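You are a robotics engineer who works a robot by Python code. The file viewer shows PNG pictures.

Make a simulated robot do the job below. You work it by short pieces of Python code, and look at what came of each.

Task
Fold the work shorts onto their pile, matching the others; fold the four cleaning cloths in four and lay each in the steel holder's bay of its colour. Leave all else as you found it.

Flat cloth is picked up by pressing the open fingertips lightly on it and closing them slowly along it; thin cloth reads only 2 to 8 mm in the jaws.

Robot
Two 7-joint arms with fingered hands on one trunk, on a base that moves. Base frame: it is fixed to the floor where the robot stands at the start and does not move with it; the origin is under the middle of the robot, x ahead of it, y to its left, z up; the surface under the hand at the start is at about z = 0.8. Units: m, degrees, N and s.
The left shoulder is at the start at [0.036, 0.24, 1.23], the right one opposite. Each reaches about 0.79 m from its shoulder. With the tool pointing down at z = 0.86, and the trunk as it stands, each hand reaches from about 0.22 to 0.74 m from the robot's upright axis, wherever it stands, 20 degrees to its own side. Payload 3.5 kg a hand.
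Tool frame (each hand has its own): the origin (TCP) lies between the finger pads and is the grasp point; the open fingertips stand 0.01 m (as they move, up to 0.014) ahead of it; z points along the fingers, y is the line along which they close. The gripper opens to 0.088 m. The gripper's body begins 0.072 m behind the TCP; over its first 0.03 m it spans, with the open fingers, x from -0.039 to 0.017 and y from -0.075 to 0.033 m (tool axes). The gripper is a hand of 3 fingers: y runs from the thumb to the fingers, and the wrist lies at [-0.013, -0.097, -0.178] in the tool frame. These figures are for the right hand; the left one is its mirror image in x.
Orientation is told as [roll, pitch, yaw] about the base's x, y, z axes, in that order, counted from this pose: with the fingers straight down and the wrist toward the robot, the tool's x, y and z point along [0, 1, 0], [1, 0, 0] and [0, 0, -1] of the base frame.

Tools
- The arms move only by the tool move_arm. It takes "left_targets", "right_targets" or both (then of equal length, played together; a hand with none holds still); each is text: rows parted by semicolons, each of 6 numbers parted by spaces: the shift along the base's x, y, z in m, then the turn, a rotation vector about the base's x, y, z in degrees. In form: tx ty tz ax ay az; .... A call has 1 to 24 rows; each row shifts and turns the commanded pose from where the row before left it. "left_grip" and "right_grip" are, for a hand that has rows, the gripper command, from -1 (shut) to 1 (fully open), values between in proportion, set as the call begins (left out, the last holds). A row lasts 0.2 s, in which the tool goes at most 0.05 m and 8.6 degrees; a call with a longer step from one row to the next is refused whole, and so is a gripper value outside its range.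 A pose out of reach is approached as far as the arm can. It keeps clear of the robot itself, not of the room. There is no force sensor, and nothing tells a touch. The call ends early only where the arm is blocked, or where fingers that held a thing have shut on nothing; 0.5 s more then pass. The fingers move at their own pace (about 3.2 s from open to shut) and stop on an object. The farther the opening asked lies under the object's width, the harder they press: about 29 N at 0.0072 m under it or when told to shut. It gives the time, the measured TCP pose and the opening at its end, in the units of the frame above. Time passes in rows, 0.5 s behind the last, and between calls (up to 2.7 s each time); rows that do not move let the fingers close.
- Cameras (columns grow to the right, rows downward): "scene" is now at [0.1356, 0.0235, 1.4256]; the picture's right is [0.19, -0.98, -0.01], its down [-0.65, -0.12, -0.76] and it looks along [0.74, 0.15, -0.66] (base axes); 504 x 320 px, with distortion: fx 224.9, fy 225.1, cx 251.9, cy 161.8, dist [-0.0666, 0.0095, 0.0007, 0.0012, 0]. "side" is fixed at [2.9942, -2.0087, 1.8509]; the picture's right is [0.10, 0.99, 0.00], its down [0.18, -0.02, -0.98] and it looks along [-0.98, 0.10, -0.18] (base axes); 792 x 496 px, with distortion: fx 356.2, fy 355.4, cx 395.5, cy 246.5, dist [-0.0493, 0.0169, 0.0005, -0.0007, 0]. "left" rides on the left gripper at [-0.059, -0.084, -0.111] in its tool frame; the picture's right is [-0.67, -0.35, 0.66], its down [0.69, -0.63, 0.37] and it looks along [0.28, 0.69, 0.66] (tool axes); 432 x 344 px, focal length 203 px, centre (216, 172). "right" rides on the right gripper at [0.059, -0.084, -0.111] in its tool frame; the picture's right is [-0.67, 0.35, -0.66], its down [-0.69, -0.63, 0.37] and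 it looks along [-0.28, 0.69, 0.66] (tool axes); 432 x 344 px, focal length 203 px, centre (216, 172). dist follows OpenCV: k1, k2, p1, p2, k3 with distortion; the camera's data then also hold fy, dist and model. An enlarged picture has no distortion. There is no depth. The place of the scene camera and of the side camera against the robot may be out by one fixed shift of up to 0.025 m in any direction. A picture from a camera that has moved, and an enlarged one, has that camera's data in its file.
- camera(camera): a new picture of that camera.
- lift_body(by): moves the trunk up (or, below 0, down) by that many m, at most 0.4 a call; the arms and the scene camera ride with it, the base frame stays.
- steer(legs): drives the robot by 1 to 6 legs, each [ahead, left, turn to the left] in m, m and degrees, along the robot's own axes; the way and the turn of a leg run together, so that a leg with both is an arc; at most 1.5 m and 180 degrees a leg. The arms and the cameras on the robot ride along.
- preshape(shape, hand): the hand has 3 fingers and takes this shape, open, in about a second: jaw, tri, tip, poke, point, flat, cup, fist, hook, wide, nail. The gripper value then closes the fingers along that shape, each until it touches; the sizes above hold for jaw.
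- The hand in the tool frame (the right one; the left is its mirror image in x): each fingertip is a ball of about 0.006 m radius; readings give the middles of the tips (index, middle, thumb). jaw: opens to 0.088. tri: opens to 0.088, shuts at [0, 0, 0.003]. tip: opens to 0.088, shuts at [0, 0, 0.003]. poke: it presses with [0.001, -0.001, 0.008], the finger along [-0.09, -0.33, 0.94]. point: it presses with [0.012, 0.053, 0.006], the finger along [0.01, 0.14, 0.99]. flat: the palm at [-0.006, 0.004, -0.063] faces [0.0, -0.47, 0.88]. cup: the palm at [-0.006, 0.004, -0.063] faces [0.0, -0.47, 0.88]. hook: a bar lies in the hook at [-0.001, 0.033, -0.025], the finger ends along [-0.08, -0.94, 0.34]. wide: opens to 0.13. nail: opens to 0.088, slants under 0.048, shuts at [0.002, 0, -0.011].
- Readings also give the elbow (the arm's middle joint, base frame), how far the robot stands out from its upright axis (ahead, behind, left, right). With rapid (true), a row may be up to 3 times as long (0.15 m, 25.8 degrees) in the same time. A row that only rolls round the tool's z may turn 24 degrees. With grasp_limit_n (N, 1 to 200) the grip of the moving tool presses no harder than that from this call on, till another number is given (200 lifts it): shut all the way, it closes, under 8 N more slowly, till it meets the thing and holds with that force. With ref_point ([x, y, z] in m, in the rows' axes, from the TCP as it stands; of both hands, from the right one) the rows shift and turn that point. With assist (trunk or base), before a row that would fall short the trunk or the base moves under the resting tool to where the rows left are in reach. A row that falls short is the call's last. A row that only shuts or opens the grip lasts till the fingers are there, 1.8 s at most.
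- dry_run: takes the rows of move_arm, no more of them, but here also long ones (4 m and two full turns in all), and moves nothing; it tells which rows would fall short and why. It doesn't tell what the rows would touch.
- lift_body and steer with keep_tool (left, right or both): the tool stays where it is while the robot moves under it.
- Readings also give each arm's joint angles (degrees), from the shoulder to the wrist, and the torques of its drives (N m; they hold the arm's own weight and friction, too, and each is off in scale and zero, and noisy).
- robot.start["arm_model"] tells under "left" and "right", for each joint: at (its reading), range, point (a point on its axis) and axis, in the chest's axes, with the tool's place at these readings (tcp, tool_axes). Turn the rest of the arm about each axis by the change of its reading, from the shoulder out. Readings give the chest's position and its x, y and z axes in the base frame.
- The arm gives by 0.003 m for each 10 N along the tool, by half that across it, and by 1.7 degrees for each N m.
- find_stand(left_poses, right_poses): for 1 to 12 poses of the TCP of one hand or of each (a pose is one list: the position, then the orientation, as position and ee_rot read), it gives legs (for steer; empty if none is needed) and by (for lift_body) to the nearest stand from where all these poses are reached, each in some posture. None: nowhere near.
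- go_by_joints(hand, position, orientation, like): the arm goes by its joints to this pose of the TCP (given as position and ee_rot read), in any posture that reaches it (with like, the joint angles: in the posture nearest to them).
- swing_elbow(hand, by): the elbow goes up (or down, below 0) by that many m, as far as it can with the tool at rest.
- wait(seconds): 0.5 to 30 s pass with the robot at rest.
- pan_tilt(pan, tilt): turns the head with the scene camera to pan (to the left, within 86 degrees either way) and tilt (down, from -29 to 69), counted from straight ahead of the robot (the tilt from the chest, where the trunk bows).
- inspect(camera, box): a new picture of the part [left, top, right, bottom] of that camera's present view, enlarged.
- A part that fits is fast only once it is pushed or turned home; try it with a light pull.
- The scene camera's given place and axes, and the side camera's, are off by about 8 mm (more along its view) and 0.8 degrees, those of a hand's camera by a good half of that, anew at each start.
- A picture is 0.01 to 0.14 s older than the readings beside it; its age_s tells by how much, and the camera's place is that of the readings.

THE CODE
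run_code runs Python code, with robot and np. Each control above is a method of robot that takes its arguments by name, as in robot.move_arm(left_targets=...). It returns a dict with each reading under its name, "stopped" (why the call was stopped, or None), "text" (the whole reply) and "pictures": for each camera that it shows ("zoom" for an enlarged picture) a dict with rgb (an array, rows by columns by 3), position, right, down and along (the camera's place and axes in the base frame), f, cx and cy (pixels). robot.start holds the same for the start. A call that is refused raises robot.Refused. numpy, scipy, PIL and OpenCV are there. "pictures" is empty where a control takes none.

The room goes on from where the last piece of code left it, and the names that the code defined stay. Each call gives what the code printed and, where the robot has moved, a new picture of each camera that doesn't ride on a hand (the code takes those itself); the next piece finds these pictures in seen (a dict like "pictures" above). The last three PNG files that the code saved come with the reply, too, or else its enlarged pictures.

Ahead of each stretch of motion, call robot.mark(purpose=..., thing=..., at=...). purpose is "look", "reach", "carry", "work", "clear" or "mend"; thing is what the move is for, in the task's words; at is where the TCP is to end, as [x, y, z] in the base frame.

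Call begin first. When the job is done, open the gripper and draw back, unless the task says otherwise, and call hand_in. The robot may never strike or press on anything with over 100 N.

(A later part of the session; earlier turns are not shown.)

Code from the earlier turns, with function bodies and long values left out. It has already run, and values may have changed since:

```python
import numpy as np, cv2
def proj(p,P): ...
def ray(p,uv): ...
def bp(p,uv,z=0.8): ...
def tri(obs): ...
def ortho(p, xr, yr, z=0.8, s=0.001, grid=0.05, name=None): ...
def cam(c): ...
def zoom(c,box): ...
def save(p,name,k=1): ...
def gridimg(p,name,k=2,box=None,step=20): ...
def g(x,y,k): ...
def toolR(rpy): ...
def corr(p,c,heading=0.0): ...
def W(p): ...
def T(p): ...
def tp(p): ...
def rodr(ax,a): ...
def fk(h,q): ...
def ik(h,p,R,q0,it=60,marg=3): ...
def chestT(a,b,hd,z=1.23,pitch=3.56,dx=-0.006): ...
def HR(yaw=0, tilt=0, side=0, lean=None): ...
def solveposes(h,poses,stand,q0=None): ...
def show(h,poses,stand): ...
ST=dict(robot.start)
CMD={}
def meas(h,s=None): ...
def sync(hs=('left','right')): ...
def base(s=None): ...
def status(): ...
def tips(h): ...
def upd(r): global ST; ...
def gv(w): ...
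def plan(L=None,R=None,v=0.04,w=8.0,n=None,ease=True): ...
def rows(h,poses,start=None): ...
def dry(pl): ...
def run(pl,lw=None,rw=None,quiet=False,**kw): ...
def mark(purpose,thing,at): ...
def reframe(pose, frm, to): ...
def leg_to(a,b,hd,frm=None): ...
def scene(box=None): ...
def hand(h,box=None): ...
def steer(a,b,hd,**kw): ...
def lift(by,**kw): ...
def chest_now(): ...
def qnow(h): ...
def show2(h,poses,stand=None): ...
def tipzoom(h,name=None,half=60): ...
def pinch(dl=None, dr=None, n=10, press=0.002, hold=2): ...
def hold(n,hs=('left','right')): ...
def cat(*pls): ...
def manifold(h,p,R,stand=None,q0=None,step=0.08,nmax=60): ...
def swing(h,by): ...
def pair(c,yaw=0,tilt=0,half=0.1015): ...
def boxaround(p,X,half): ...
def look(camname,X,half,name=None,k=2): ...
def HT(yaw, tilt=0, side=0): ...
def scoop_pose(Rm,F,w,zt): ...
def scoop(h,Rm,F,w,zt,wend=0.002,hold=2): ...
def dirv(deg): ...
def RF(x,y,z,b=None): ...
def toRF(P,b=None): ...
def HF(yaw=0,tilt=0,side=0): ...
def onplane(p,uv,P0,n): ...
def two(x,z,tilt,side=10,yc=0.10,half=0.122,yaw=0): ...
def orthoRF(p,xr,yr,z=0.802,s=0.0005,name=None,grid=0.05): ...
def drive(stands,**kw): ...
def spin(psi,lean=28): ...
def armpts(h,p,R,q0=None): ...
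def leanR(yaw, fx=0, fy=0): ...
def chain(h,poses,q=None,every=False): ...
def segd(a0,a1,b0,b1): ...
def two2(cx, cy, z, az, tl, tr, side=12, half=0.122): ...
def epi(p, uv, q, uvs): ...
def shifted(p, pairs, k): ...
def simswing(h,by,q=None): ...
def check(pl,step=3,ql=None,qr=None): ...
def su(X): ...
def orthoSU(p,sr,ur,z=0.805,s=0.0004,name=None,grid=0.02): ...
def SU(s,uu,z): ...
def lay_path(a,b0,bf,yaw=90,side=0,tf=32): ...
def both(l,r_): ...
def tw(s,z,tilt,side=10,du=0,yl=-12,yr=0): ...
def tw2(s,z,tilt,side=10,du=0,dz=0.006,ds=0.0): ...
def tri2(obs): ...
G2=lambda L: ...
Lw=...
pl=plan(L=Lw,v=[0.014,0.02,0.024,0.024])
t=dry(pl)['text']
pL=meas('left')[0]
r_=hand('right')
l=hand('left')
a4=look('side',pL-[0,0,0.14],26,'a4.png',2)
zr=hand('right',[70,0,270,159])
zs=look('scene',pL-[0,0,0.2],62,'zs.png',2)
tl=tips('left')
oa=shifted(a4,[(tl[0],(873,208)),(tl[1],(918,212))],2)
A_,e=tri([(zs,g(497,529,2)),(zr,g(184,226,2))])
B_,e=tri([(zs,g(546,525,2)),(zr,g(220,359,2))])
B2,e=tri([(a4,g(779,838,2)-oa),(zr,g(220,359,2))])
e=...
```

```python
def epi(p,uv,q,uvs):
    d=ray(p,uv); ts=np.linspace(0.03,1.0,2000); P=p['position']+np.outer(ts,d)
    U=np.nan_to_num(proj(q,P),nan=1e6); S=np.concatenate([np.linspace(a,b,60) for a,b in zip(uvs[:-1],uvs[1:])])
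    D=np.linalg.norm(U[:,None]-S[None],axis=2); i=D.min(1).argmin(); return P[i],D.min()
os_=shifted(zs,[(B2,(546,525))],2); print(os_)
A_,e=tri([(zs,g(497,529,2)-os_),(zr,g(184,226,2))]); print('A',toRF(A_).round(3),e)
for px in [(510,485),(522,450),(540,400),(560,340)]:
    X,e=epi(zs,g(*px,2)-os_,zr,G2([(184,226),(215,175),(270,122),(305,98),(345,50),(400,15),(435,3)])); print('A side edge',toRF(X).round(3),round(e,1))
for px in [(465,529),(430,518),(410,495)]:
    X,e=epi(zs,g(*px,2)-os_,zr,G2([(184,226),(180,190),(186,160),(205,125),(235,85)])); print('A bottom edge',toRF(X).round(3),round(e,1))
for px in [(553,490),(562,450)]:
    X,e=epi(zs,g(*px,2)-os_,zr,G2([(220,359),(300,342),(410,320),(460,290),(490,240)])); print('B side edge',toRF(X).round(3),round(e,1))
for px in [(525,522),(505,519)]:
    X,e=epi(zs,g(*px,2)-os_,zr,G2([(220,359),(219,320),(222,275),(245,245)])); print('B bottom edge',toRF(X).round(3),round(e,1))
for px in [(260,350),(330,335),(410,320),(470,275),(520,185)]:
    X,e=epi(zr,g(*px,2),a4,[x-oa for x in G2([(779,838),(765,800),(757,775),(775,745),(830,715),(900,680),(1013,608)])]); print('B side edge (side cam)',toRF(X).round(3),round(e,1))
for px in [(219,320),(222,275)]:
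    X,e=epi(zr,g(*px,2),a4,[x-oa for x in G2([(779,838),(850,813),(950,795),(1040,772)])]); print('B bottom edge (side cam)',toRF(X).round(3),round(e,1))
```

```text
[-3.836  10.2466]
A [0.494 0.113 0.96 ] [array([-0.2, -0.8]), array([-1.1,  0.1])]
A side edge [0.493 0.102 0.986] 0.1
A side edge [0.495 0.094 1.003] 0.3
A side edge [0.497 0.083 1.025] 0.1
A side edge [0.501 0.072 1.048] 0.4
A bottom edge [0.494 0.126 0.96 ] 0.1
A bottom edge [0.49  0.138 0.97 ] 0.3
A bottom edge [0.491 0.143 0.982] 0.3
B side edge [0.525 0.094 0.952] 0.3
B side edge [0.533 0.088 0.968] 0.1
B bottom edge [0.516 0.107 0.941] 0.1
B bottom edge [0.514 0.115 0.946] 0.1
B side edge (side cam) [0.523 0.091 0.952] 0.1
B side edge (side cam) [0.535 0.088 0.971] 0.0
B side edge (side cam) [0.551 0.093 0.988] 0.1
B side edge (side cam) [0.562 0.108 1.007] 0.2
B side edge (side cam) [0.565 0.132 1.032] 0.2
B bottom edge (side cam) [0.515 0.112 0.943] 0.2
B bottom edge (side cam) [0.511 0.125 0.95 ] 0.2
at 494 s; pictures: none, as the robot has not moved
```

```python
c,Rc=chest_now()
Rb=HF(18,0,78); Gb=RF(0.520,0.104,0.956); pre=Gb-Rb[:,2]*0.05
print(toRF(pre))
pl=plan(R=[(pre,Rb)],v=0.035); ql,qr=check(pl,3); print(dry(pl)['text'][:50])
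chain('right',[(pre,Rb),(Gb,Rb),(RF(0.53,0.02,1.05),HF(12,0,55)),(RF(0.54,-0.03,1.15),HF(5,3,25)),(RF(0.54,-0.04,1.22),HF(0,5,5))])
```

```text
[0.5351 0.0575 0.9664]
0 d 0.295 arms 0.31 L 0.000 [ 113.   55.  -61.   98.  113. -115.  103.] [0.33 0.36 1.27] R 0.000 [ 55.  47. -25. 100. 100. -74.  10.] [ 0.3  -0.41  1.02]
3 d 0.272 arms 0.30 L 0.000 [ 113.   55.  -61.   98.  113. -115.  103.] [0.33 0.36 1.27] R 0.000 [ 54.  41. -26.  96. 103. -68.  22.] [ 0.3  -0.38  1.  ]
6 d 0.256 arms 0.30 L 0.000 [ 113.   55.  -61.   98.  113. -115.  103.] [0.33 0.36 1.27] R 0.000 [ 52.  35. -27.  93. 103. -61.  33.] [ 0.3  -0.36  0.97]
9 d 0.248 arms 0.31 L 0.000 [ 113.   55.  -61.   98.  113. -115.  103.] [0.33 0.36 1.27] R 0.000 [ 48.  28. -28.  90. 101. -52.  44.] [ 0.29 -0.33  0.94]
11 d 0.247 arms 0.32 L 0.000 [ 113.   55.  -61.   98.  113. -115.  103.] [0.33 0.36 1.27] R 0.000 [ 46.  23. -29.  90.  99. -46.  49.] [ 0.28 -0.31  0.92]
12 rows; dry: every row is in reach
right fingertips at the last pose, as now bent (base frame): [[0.744, 0.26, 0.971], [0.743, 0.258, 0.957], [0.707, 0.273, 0.966]]
every row is in reach
right fingertips at the last
   right [0.535 0.057 0.966] err 0.000/0.000 [ 46.  23. -29.  90.  99. -46.  49.] el [ 0.28 -0.31  0.92] wr [ 0.5  -0.14  0.99]
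   right [0.52  0.104 0.956] err 0.000/0.000 [ 46.  18. -33.  89.  90. -42.  52.] el [ 0.28 -0.28  0.92] wr [ 0.48 -0.09  0.98]
   right [0.53 0.02 1.05] err 0.000/0.000 [ 61.  39. -33. 106.  83. -65.  88.] el [ 0.32 -0.36  1.01] wr [ 0.47 -0.15  1.14]
   right [ 0.54 -0.03  1.15] err 0.000/0.000 [ 90.  49. -42. 104.  98. -98. 104.] el [ 0.35 -0.36  1.17] wr [ 0.44 -0.12  1.3 ]
   right [ 0.54 -0.04  1.22] err 0.000/0.000 [ 111.   46.  -54.   92.  112. -120.  110.] el [ 0.35 -0.31  1.26] wr [ 0.43 -0.07  1.39]
at 494 s; pictures: scene, side
```

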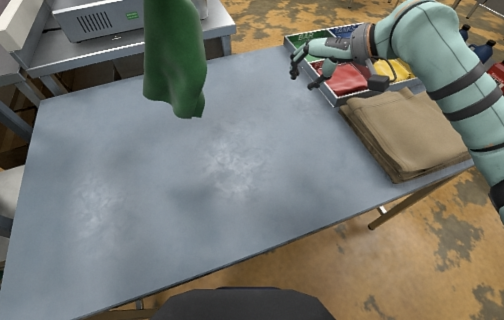

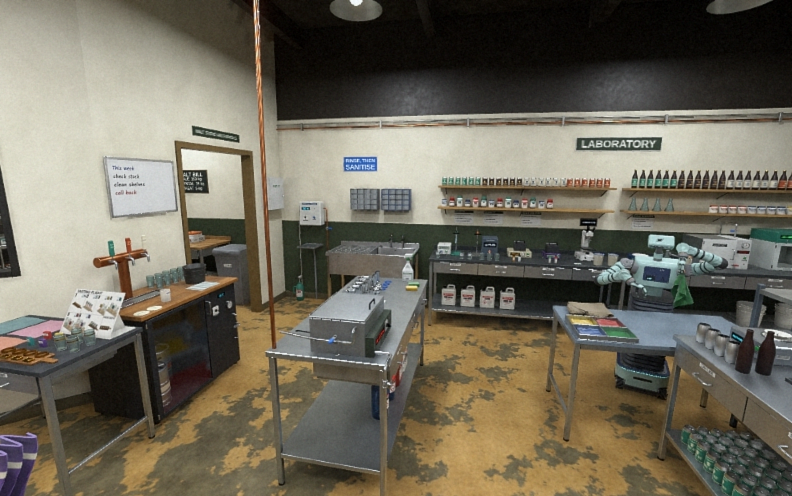

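```python
mark('reach','green cleaning cloth (lowest hanging corner)',Gb)
run(pl,rw=0.028)
zr=look('right',B2+[0,0,0.02],75,'zr.png',2)
zs=look('scene',B2+[0,0,0.02],30,'zs.png',2)
a4=look('side',B2+[0,0,0.03],12,'a4.png',1)
tr=tips('right')
for nm,p,k in (('zr',zr,2),('zs',zs,2),('a4',a4,1)): print(nm,[((proj(p,x)+0.5)*k).round() for x in tr])
```

```text
t 496.8 base [  0.091   0.602 -20.4  ] chest z 1.1369 stopped None
  left [0.6319 0.509  1.2101] off [-0.1  0.1  0.1] 0.1deg w 0.0 elbow [0.521 0.829 1.276] q [113.2, 55.4, -60.7, 97.7, 113.5, -115.1, 103.8]
  right [0.6119 0.4683 0.9664] off [-0.5 -1.5  0. ] 0.3deg w 0.0281 elbow [0.239 0.21  0.927] q [45.8, 24.9, -29.6, 90.3, 100.4, -45.3, 49.0]
zr [array([610., 175.]), array([660., 237.]), array([532., 392.])]
zs [array([688., 164.]), array([709., 222.]), array([741., 316.])]
a4 [array([324., 260.]), array([312., 288.]), array([278., 242.])]
at 497 s; pictures: scene, side, zr.png, zs.png, a4.png
```

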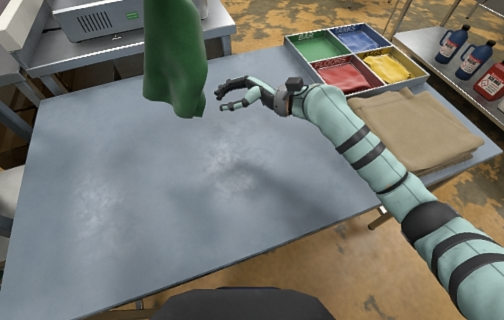

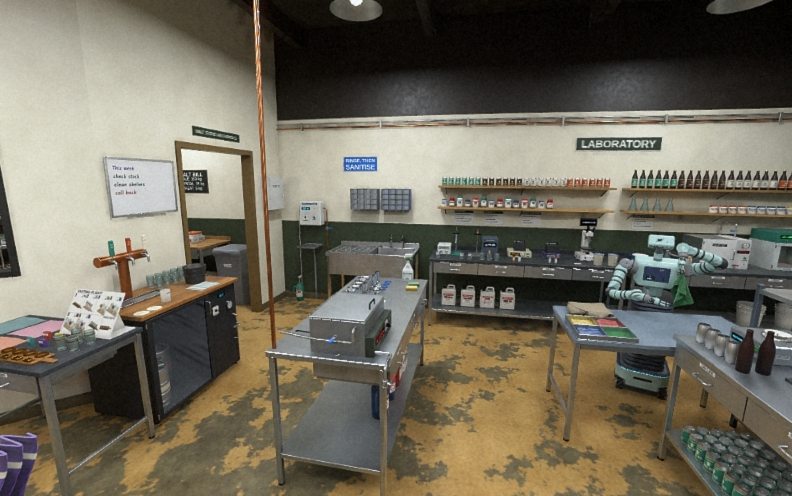

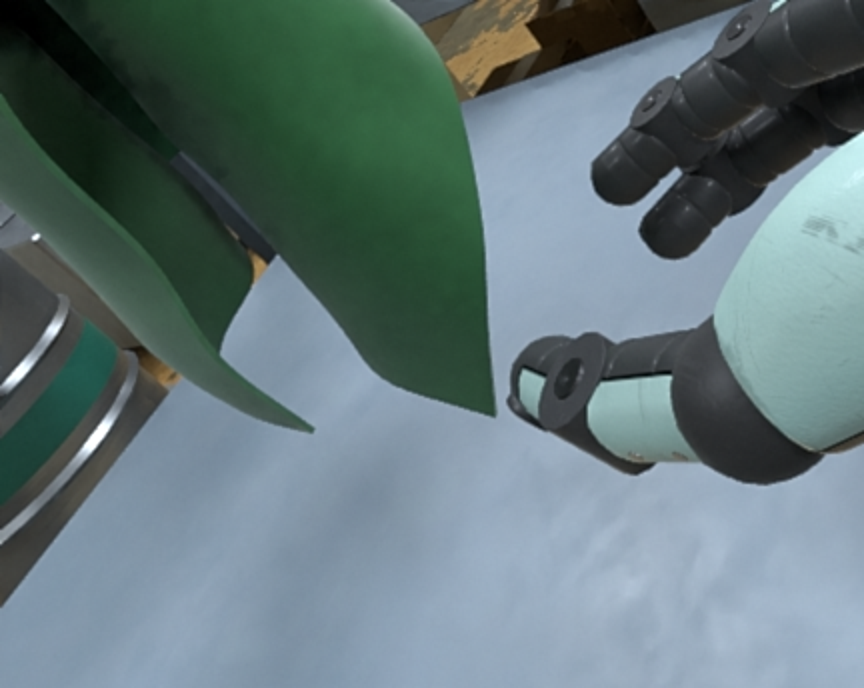

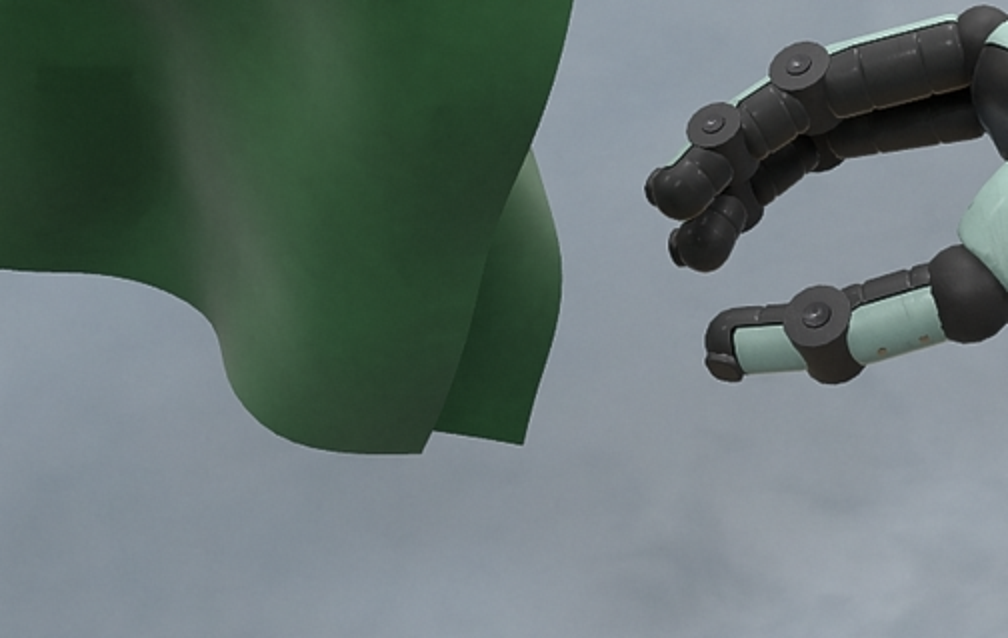

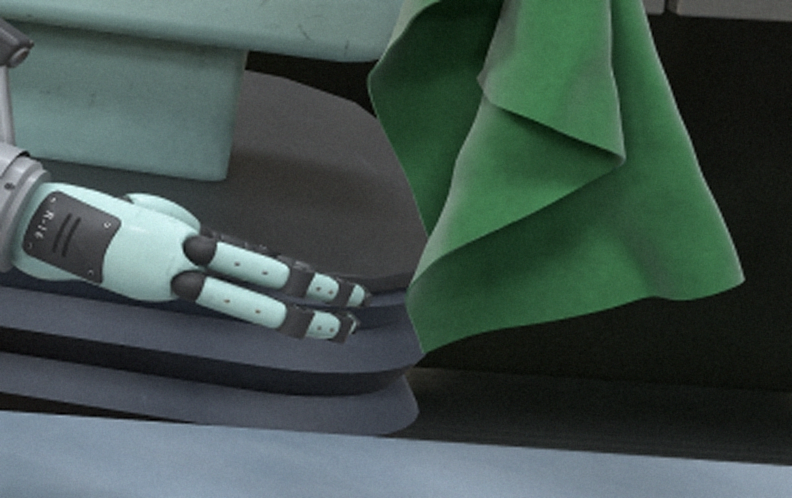

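```python
o_r=shifted(zr,[(tr[0],(620,178)),(tr[1],(670,230)),(tr[2],(548,375))],2)
o_s=shifted(zs,[(tr[0],(680,192)),(tr[1],(706,245)),(tr[2],(737,342))],2)
o_a=shifted(a4,[(tr[0],(358,296)),(tr[1],(347,326))],1)
print(o_r,o_s,o_a)
pR,RR=meas('right')
Bc,e=tri([(zr,g(496,416,2)-o_r),(zs,g(524,444,2)-o_s),(a4,g(424,354,1)-o_a)]); print('B',toRF(Bc).round(4),e,(RR.T@(Bc-pR)).round(4))
Ac,e=tri([(zr,g(314,431,2)-o_r),(zs,g(422,453,2)-o_s)]); print('A',toRF(Ac).round(4),e,(RR.T@(Ac-pR)).round(4))
for px in [(490,330),(484,240),(468,150),(445,75)]:
    X,e=epi(zr,g(*px,2)-o_r,a4,[g(x,y,1)-o_a for x,y in [(424,354),(414,330),(407,300),(411,283),(440,258),(500,222)]]); print('side edge',toRF(X).round(3),round(e,1),(RR.T@(X-pR)).round(3))
for px in [(440,399),(385,378)]:
    X,e=epi(zr,g(*px,2)-o_r,a4,[g(x,y,1)-o_a for x,y in [(424,354),(470,338),(520,328),(580,315)]]); print('bottom edge',toRF(X).round(3),round(e,1),(RR.T@(X-pR)).round(3))
```

```text
[ 5.9771 -3.5129] [-2.4191 12.8926] [34.6251 37.2074]
B [0.5146 0.0988 0.9372] [array([-0.7,  1.5]), array([ 1.8, -1.2]), array([2.2, 0.3])] [-0.0189 -0.0061  0.0521]
A [0.4921 0.1135 0.9578] [array([0.1, 1.1]), array([-0.4, -1. ])] [ 0.0054 -0.023   0.0685]
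side edge [0.524 0.09  0.956] 0.2 [-0.002 -0.     0.037]
side edge [0.533 0.086 0.972] 0.6 [0.011 0.007 0.028]
side edge [0.542 0.089 0.985] 0.5 [0.024 0.017 0.025]
side edge [0.55  0.094 0.996] 0.4 [0.036 0.026 0.025]
bottom edge [0.512 0.109 0.944] 0.4 [-0.01  -0.006  0.061]
bottom edge [0.509 0.121 0.95 ] 0.4 [-0.002 -0.005  0.072]
at 497 s; pictures: none, as the robot has not moved
```

```python
p0,R0=CMD['right']
tg=p0+R0@np.array([0.0005,-0.002,0.0505])
run(plan(R=[(tg,R0)],v=0.014),quiet=True)
zr0=look('right',tg,60,'zr0.png',2)
run(hold(8,('right',)),rw=0)
print(ST['right_fingertips'])
zr=look('right',tg,60,'zr.png',2)
a4=look('side',tg+[0,0,0.02],12,'a4.png',1)
```

```text
t 501.7 base [  0.091   0.602 -20.4  ] chest z 1.1372 stopped None
  left [0.632  0.5092 1.2099] off [ 0.   0.4 -0.1] 0.1deg w 0.0 elbow [0.521 0.829 1.276] q [113.2, 55.4, -60.7, 97.7, 113.5, -115.1, 103.8]
  right [0.6122 0.5176 0.9566] off [-0.3 -1.7  0.2] 0.2deg w 0.0 elbow [0.248 0.237 0.917] q [45.8, 19.5, -32.9, 90.3, 90.5, -41.8, 53.2]
[[0.0042, -0.0004, 0.0029], [-0.0099, 0.0004, 0.003], [-0.0014, -0.0053, 0.0023]]
at 502 s; pictures: scene, side, zr0.png, zr.png, a4.png
```

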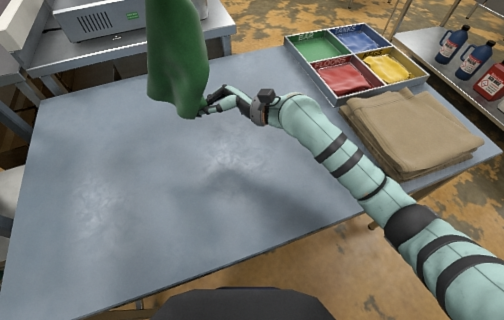

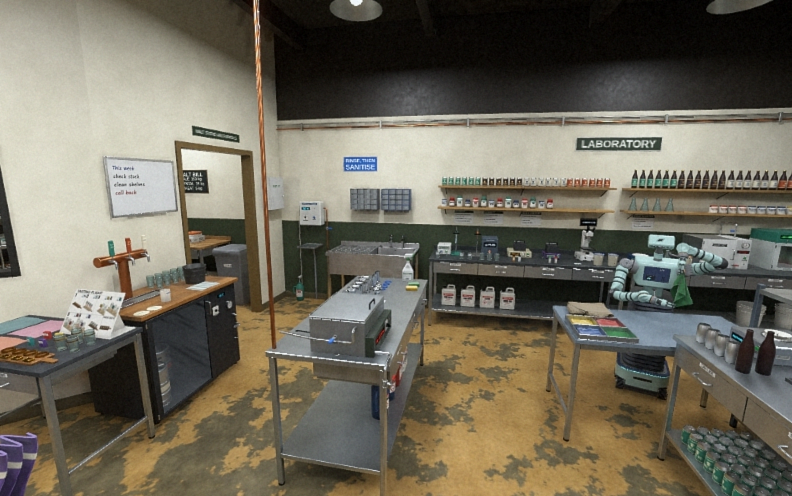

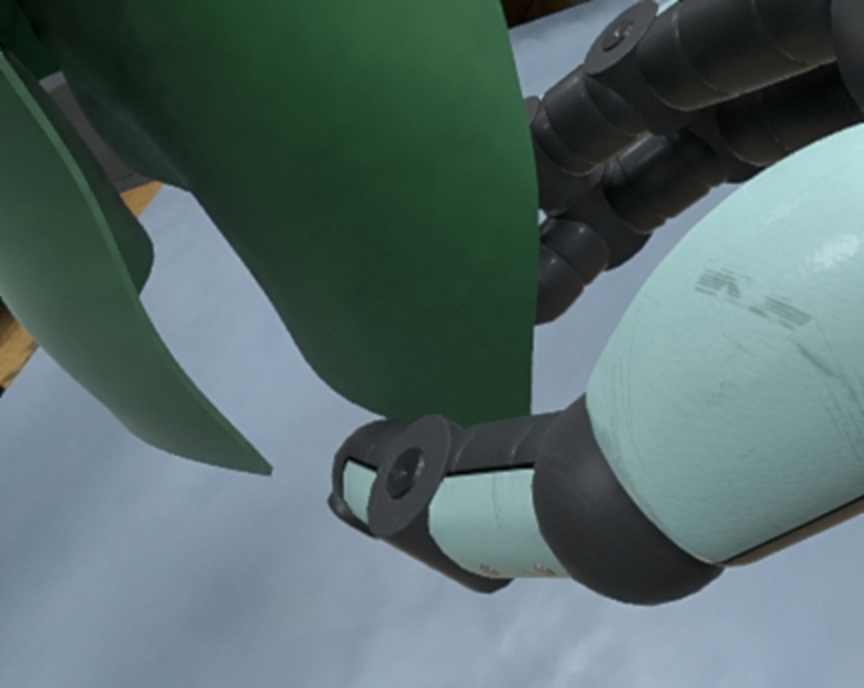

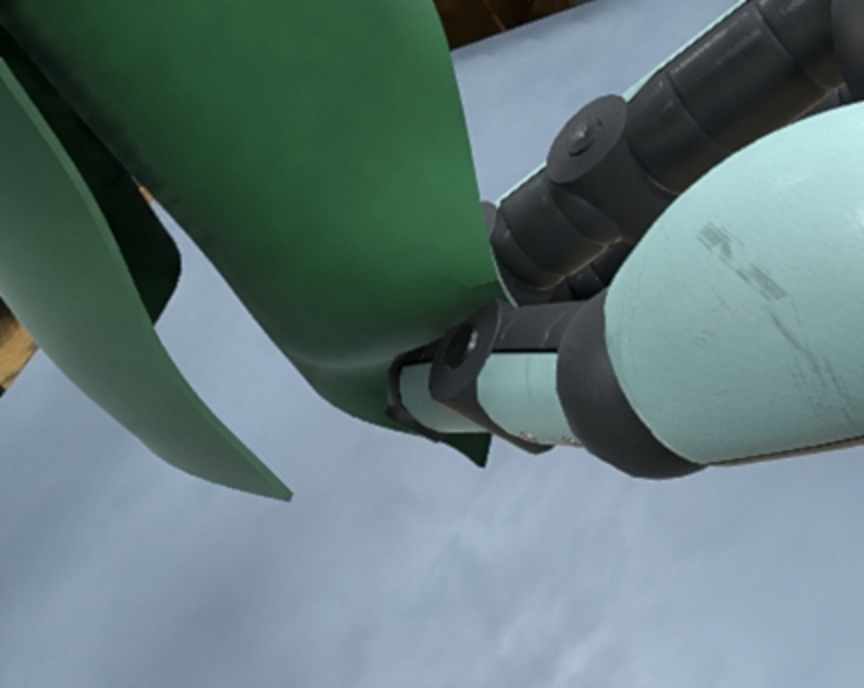

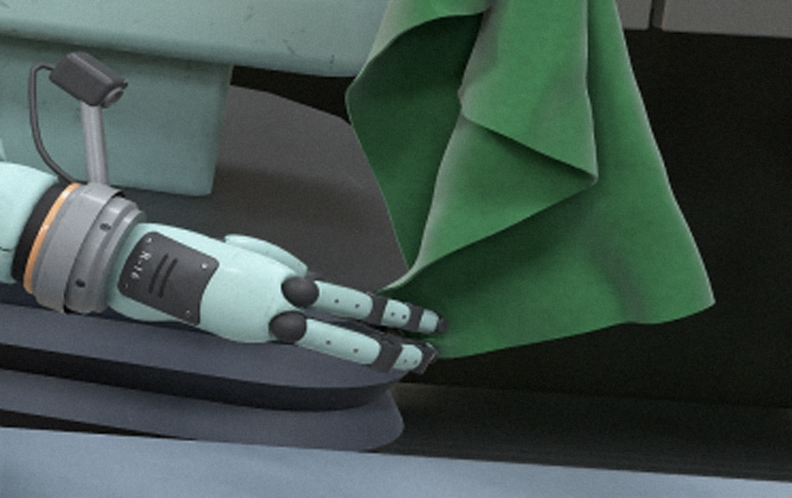

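```python
c,Rc=chest_now()
Lw=[(RF(0.54,0.15,1.18),HF(0,4,-12)),(RF(0.54,0.175,1.11),HF(0,2,-32)),(RF(0.54,0.14,1.05),HF(0,0,-50))]
Rw=[(RF(0.53,0.02,1.02),HF(13,0,58)),(RF(0.54,-0.03,1.12),HF(6,3,30)),(RF(0.54,-0.02,1.21),HF(0,5,5))]
pl=plan(L=Lw,R=Rw,v=0.026); ql,qr=check(pl,2); t=dry(pl)['text']
chain('left',[(RF(0.55,0.20,1.02),HF(0,0,-65)),(RF(0.55,0.05,0.95),HF(0,0,-78))],q=ql) if False else None
```

```text
0 d 0.247 arms 0.31 L 0.000 [ 111.   57.  -59.   98.  113. -113.  103.] [0.32 0.37 1.27] R 0.000 [ 47.  22. -33.  92.  88. -43.  57.] [ 0.28 -0.3   0.92]
2 d 0.221 arms 0.29 L 0.000 [ 105.   63.  -55.  102.  111. -107.   99.] [0.31 0.4  1.25] R 0.000 [ 51.  31. -33. 100.  83. -51.  72.] [ 0.29 -0.34  0.96]
4 d 0.203 arms 0.28 L 0.000 [ 97.  68. -50. 106. 109. -99.  96.] [0.3  0.43 1.22] R 0.000 [ 57.  39. -33. 106.  83. -62.  83.] [ 0.31 -0.37  1.  ]
6 d 0.198 arms 0.27 L 0.000 [ 85.  73. -45. 109. 105. -86.  92.] [0.28 0.46 1.19] R 0.000 [ 68.  46. -35. 109.  86. -76.  94.] [ 0.33 -0.38  1.06]
8 d 0.205 arms 0.28 L 0.000 [ 73.  76. -40. 112. 102. -72.  87.] [0.26 0.48 1.16] R 0.000 [ 82.  49. -40. 107.  93. -91. 102.] [ 0.35 -0.37  1.13]
10 d 0.212 arms 0.28 L 0.000 [ 63.  74. -37. 113.  97. -59.  85.] [0.25 0.49 1.13] R 0.000 [  99.   47.  -48.  100.  102. -108.  109.] [ 0.36 -0.34  1.21]
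12 d 0.226 arms 0.29 L 0.000 [ 57.  70. -37. 113.  91. -50.  85.] [0.25 0.49 1.1 ] R 0.000 [ 111.   43.  -55.   92.  110. -119.  112.] [ 0.36 -0.3   1.26]
13 rows; dry: every row is in reach
left fingertips at the last pose, as now bent (base frame): [[0.777, 0.319, 1.052], [0.783, 0.328, 1.041], [0.771, 0.329, 1.048]]
right fingertips at the last pose, as now bent (base frame): [[0.684, 0.203, 1.208], [0.675, 0.191, 1.206], [0.677, 0.201, 1.207]]
at 502 s; pictures: scene, side
```

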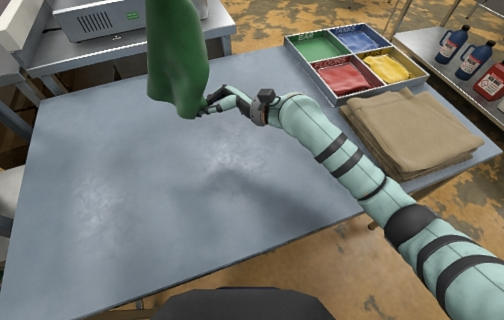

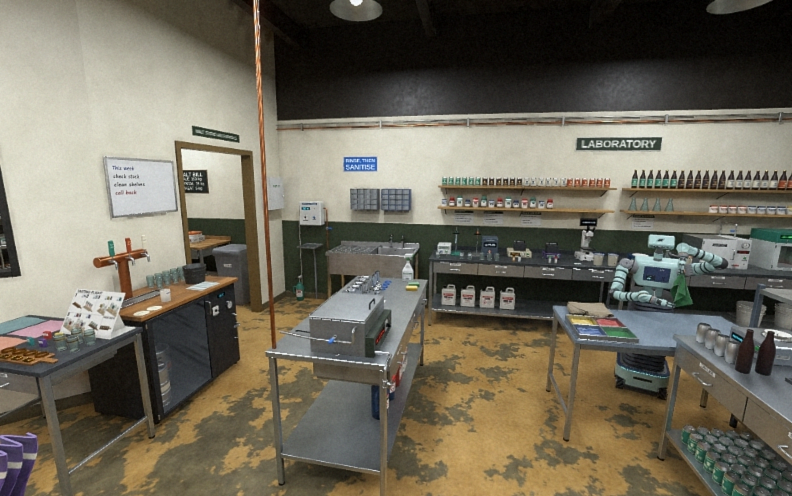

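```python
mark('carry','green cleaning cloth (by its corner)',Rw[-1][0])
run(pl)
a4=look('side',RF(0.54,0.05,1.06),30,'a4.png',1)
r_=hand('right'); l=hand('left'); both(l,r_)
print(ST['right_fingertips'],ST['left_fingertips'])
```

```text
t 506.1 base [  0.091   0.602 -20.3  ] chest z 1.1381 stopped None
  left [0.6462 0.5466 1.05  ] off [0.4 1.2 0. ] 0.1deg w 0.0 elbow [0.489 0.974 1.098] q [57.1, 70.2, -36.3, 113.7, 91.0, -50.7, 85.4]
  right [0.5901 0.3951 1.2102] off [ 0.1 -0.3  0.2] 0.2deg w 0.0 elbow [0.317 0.196 1.262] q [111.4, 43.8, -55.3, 92.4, 110.3, -118.9, 111.4]
[[0.0042, -0.0004, 0.0029], [-0.0097, 0.0013, 0.0046], [-0.0024, -0.0043, 0.0031]] [[-0.0063, 0.0019, 0.0034], [0.0091, 0.0014, 0.0033], [0.0002, -0.0084, 0.0036]]
at 507 s; pictures: scene, side, a4.png, m.png
```

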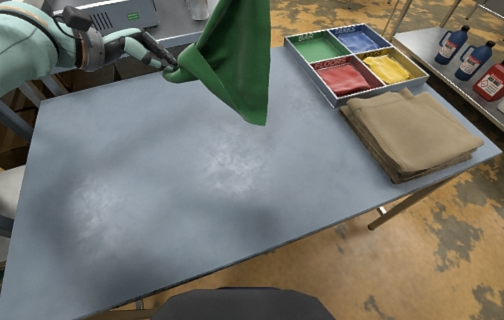

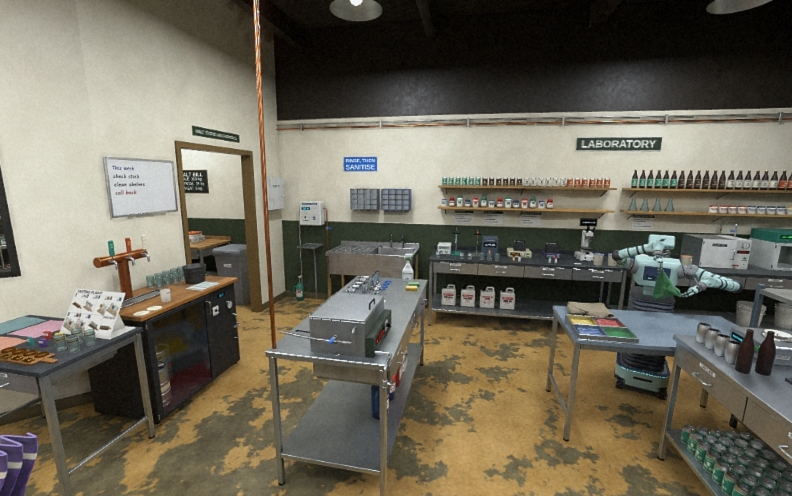

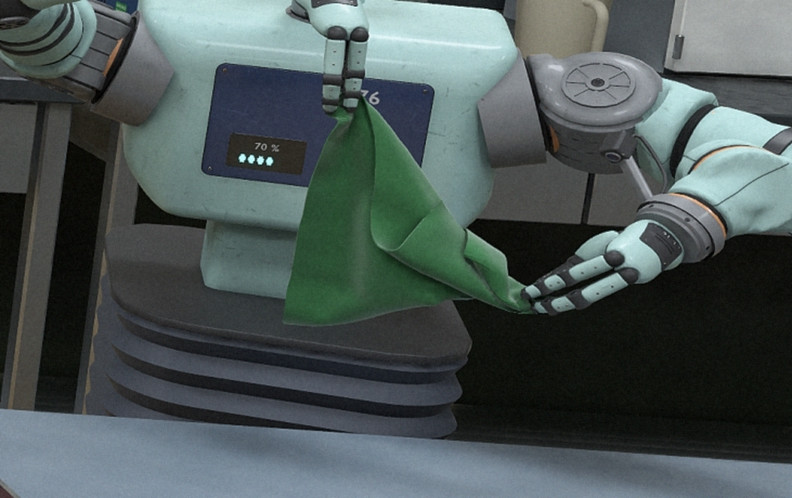

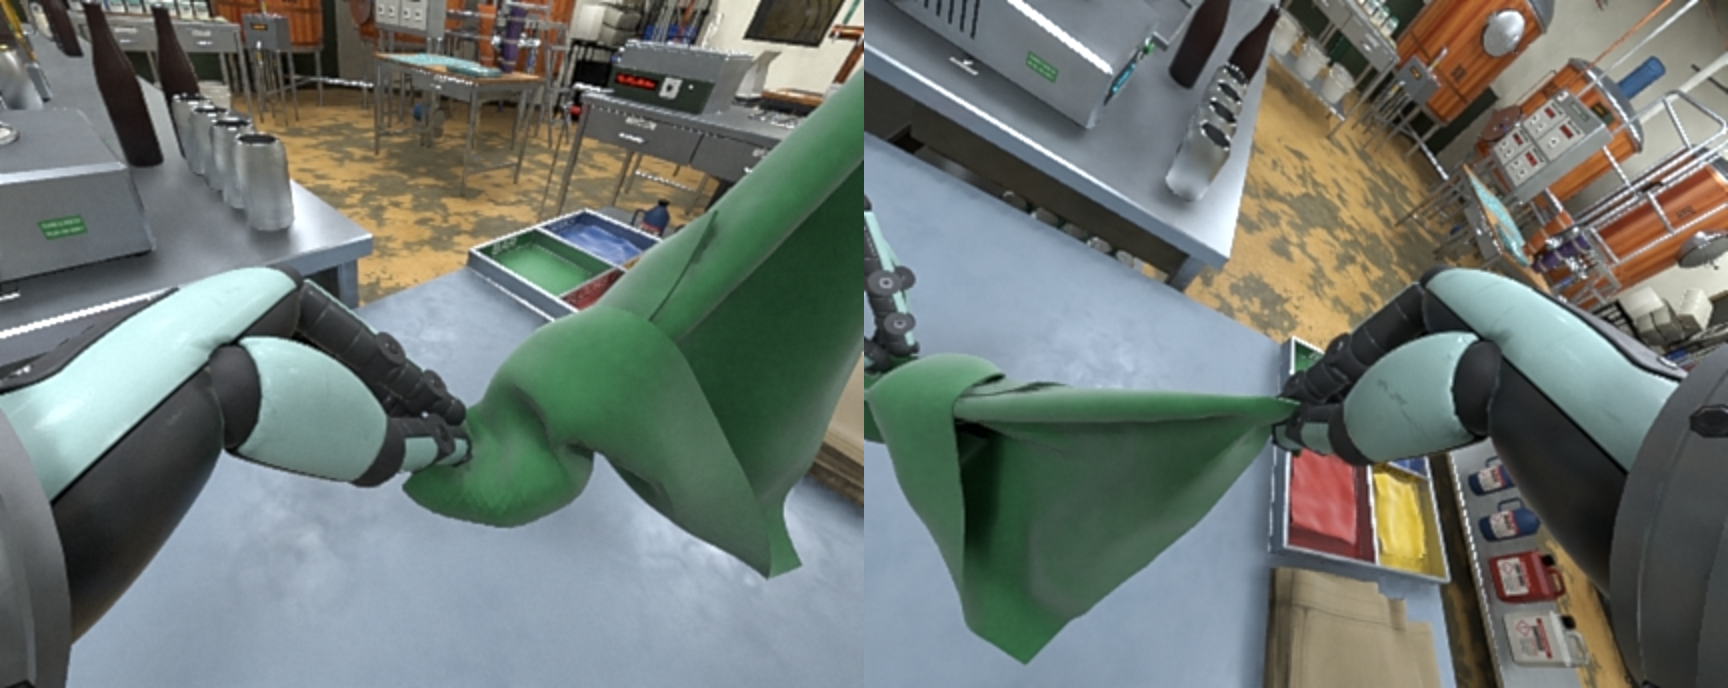

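```python
tgt=RF(0.55,0.18,1.025)
mark('clear','green cleaning cloth',tgt)
run(cat(hold(4,('left',)),plan(L=[(tgt,HF(0,0,-60))],v=0.016)),lw=0.03)
a4=look('side',RF(0.54,0.03,1.03),30,'a4.png',2)
zs=look('scene',RF(0.54,-0.02,0.98),75,'zs.png',2)
r_=hand('right'); l=hand('left'); both(l,r_)
```

```text
t 509.7 base [  0.091   0.602 -20.4  ] chest z 1.1381 stopped None
  left [0.6689 0.5819 1.0252] off [-0.3  1.5  0.2] 0.2deg w 0.0321 elbow [0.463 0.998 1.069] q [44.3, 70.4, -29.5, 107.9, 103.6, -39.0, 64.4]
  right [0.5896 0.3954 1.2098] off [-0.4 -0.  -0.2] 0.2deg w 0.0 elbow [0.317 0.196 1.262] q [111.4, 43.9, -55.3, 92.6, 110.3, -118.8, 111.5]
at 514 s; pictures: scene, side, a4.png, zs.png, m.png
```

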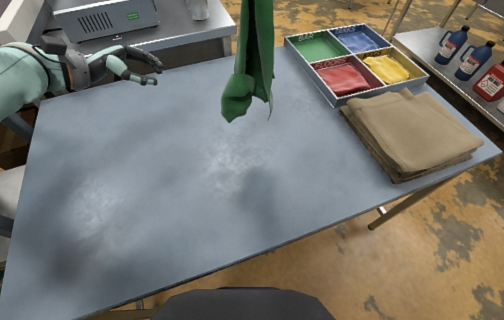

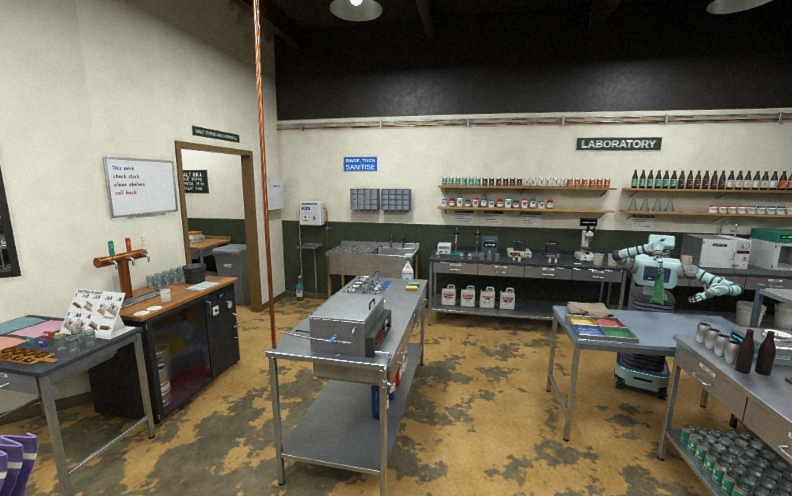

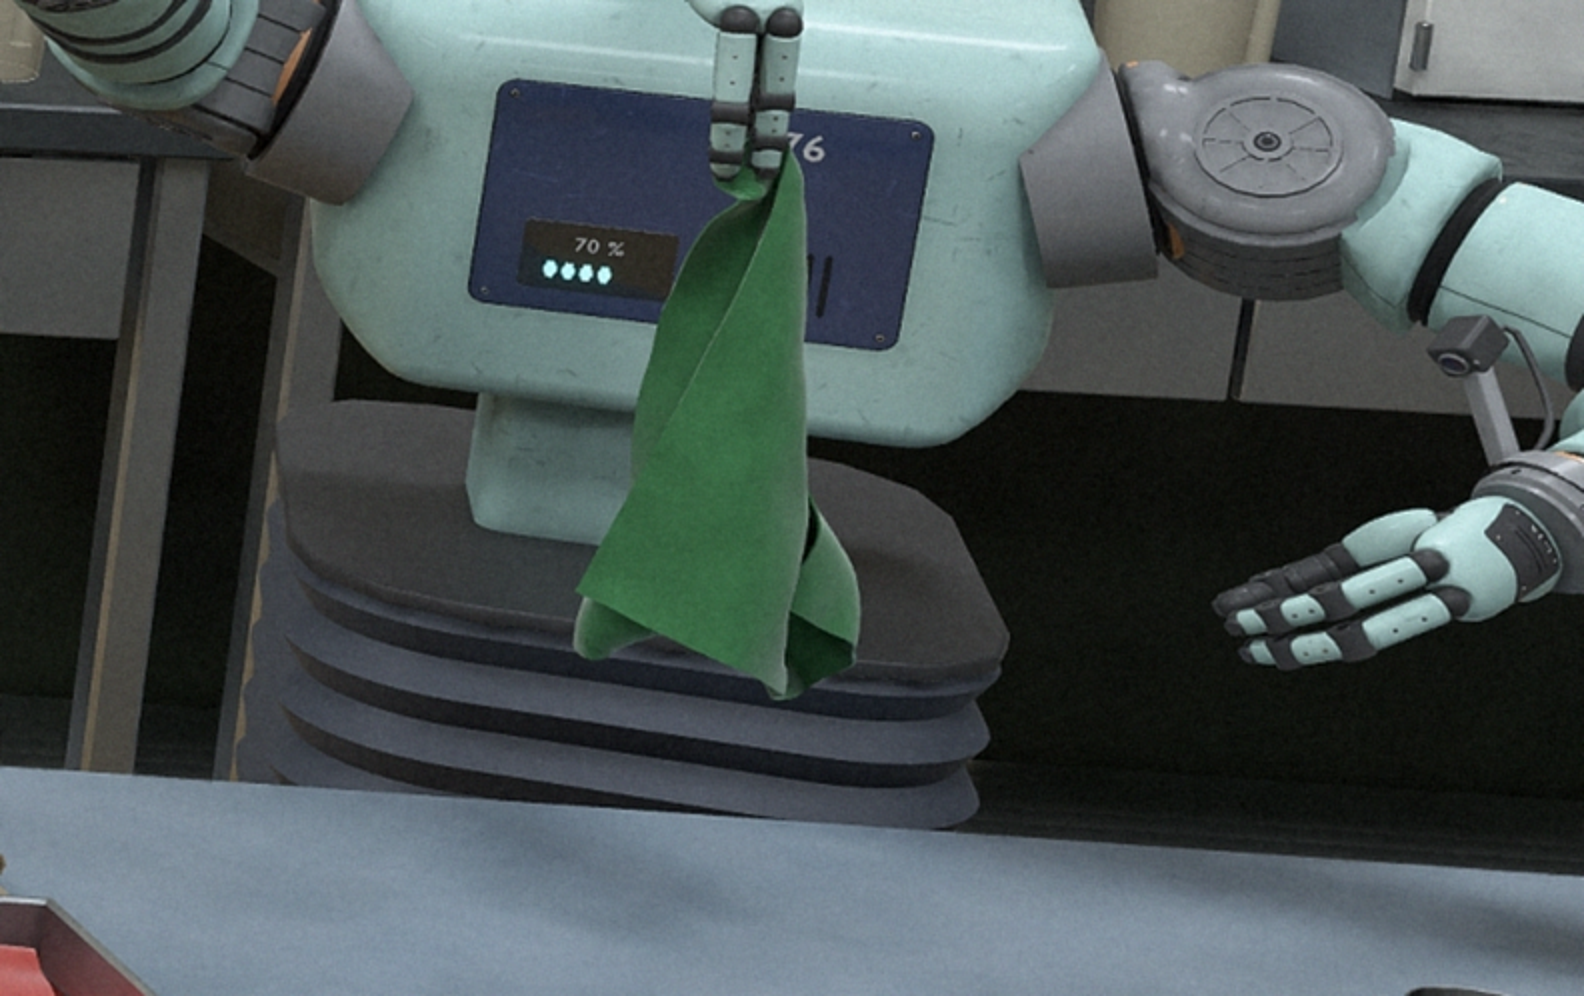

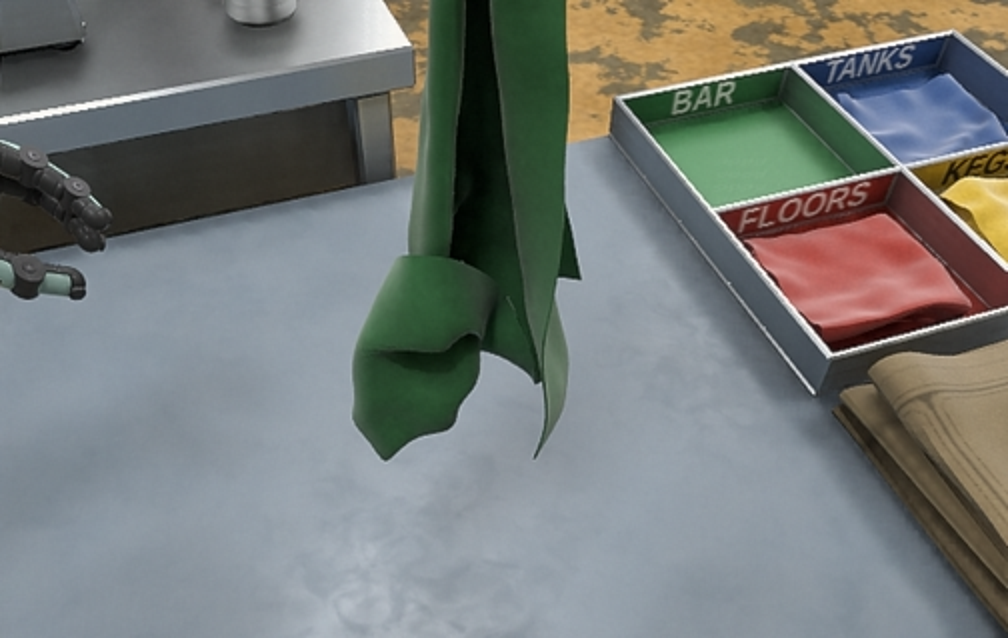

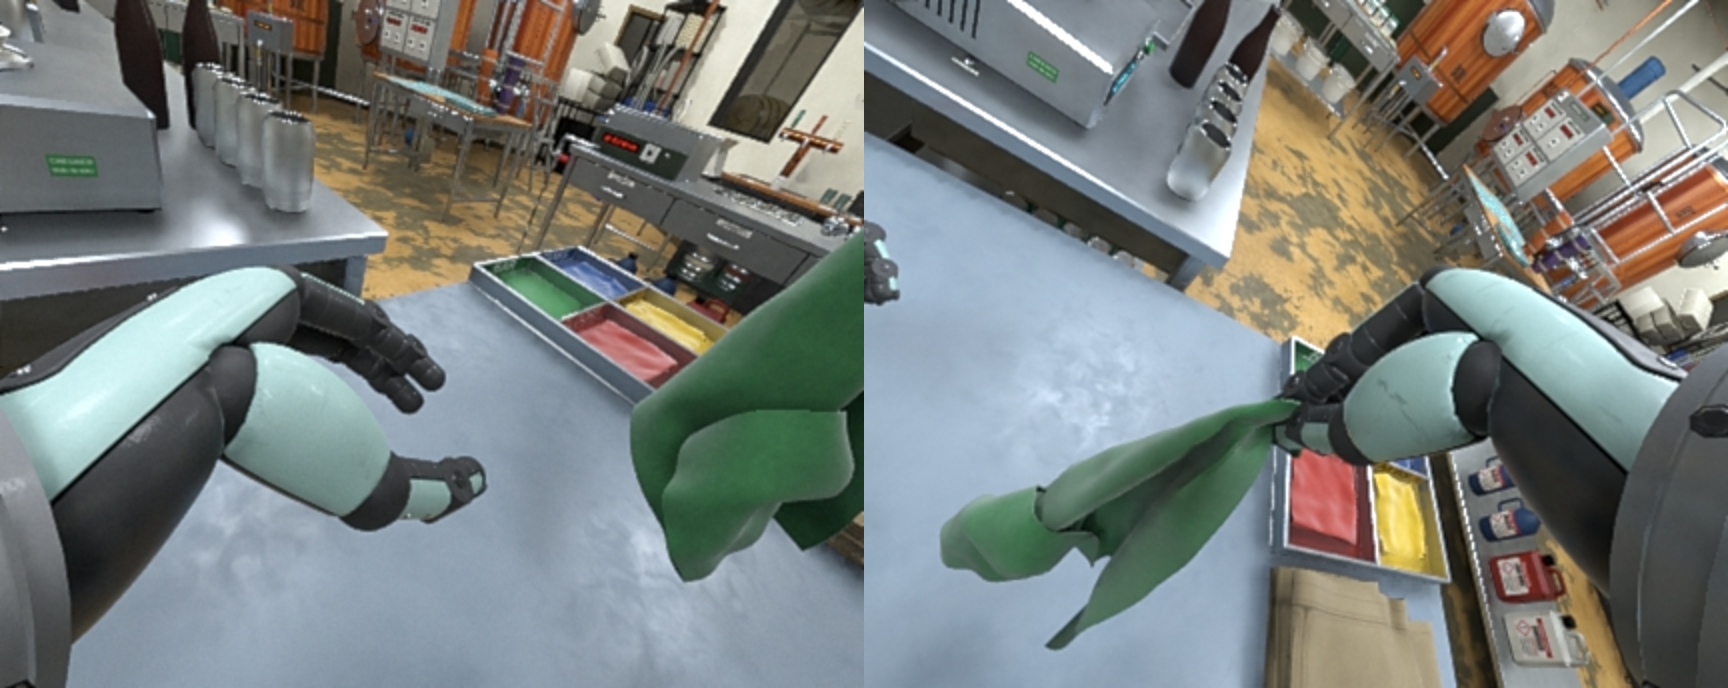

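```python
zs=look('scene',RF(0.53,-0.02,0.98),42,'zs.png',2)
zr=hand('right',[20,190,214,344]); save(zr,'zr.png',2)
zl=hand('left',[270,170,432,299]); save(zl,'zl.png',2)
```

```text
at 514 s; pictures: zs.png, zr.png, zl.png
```

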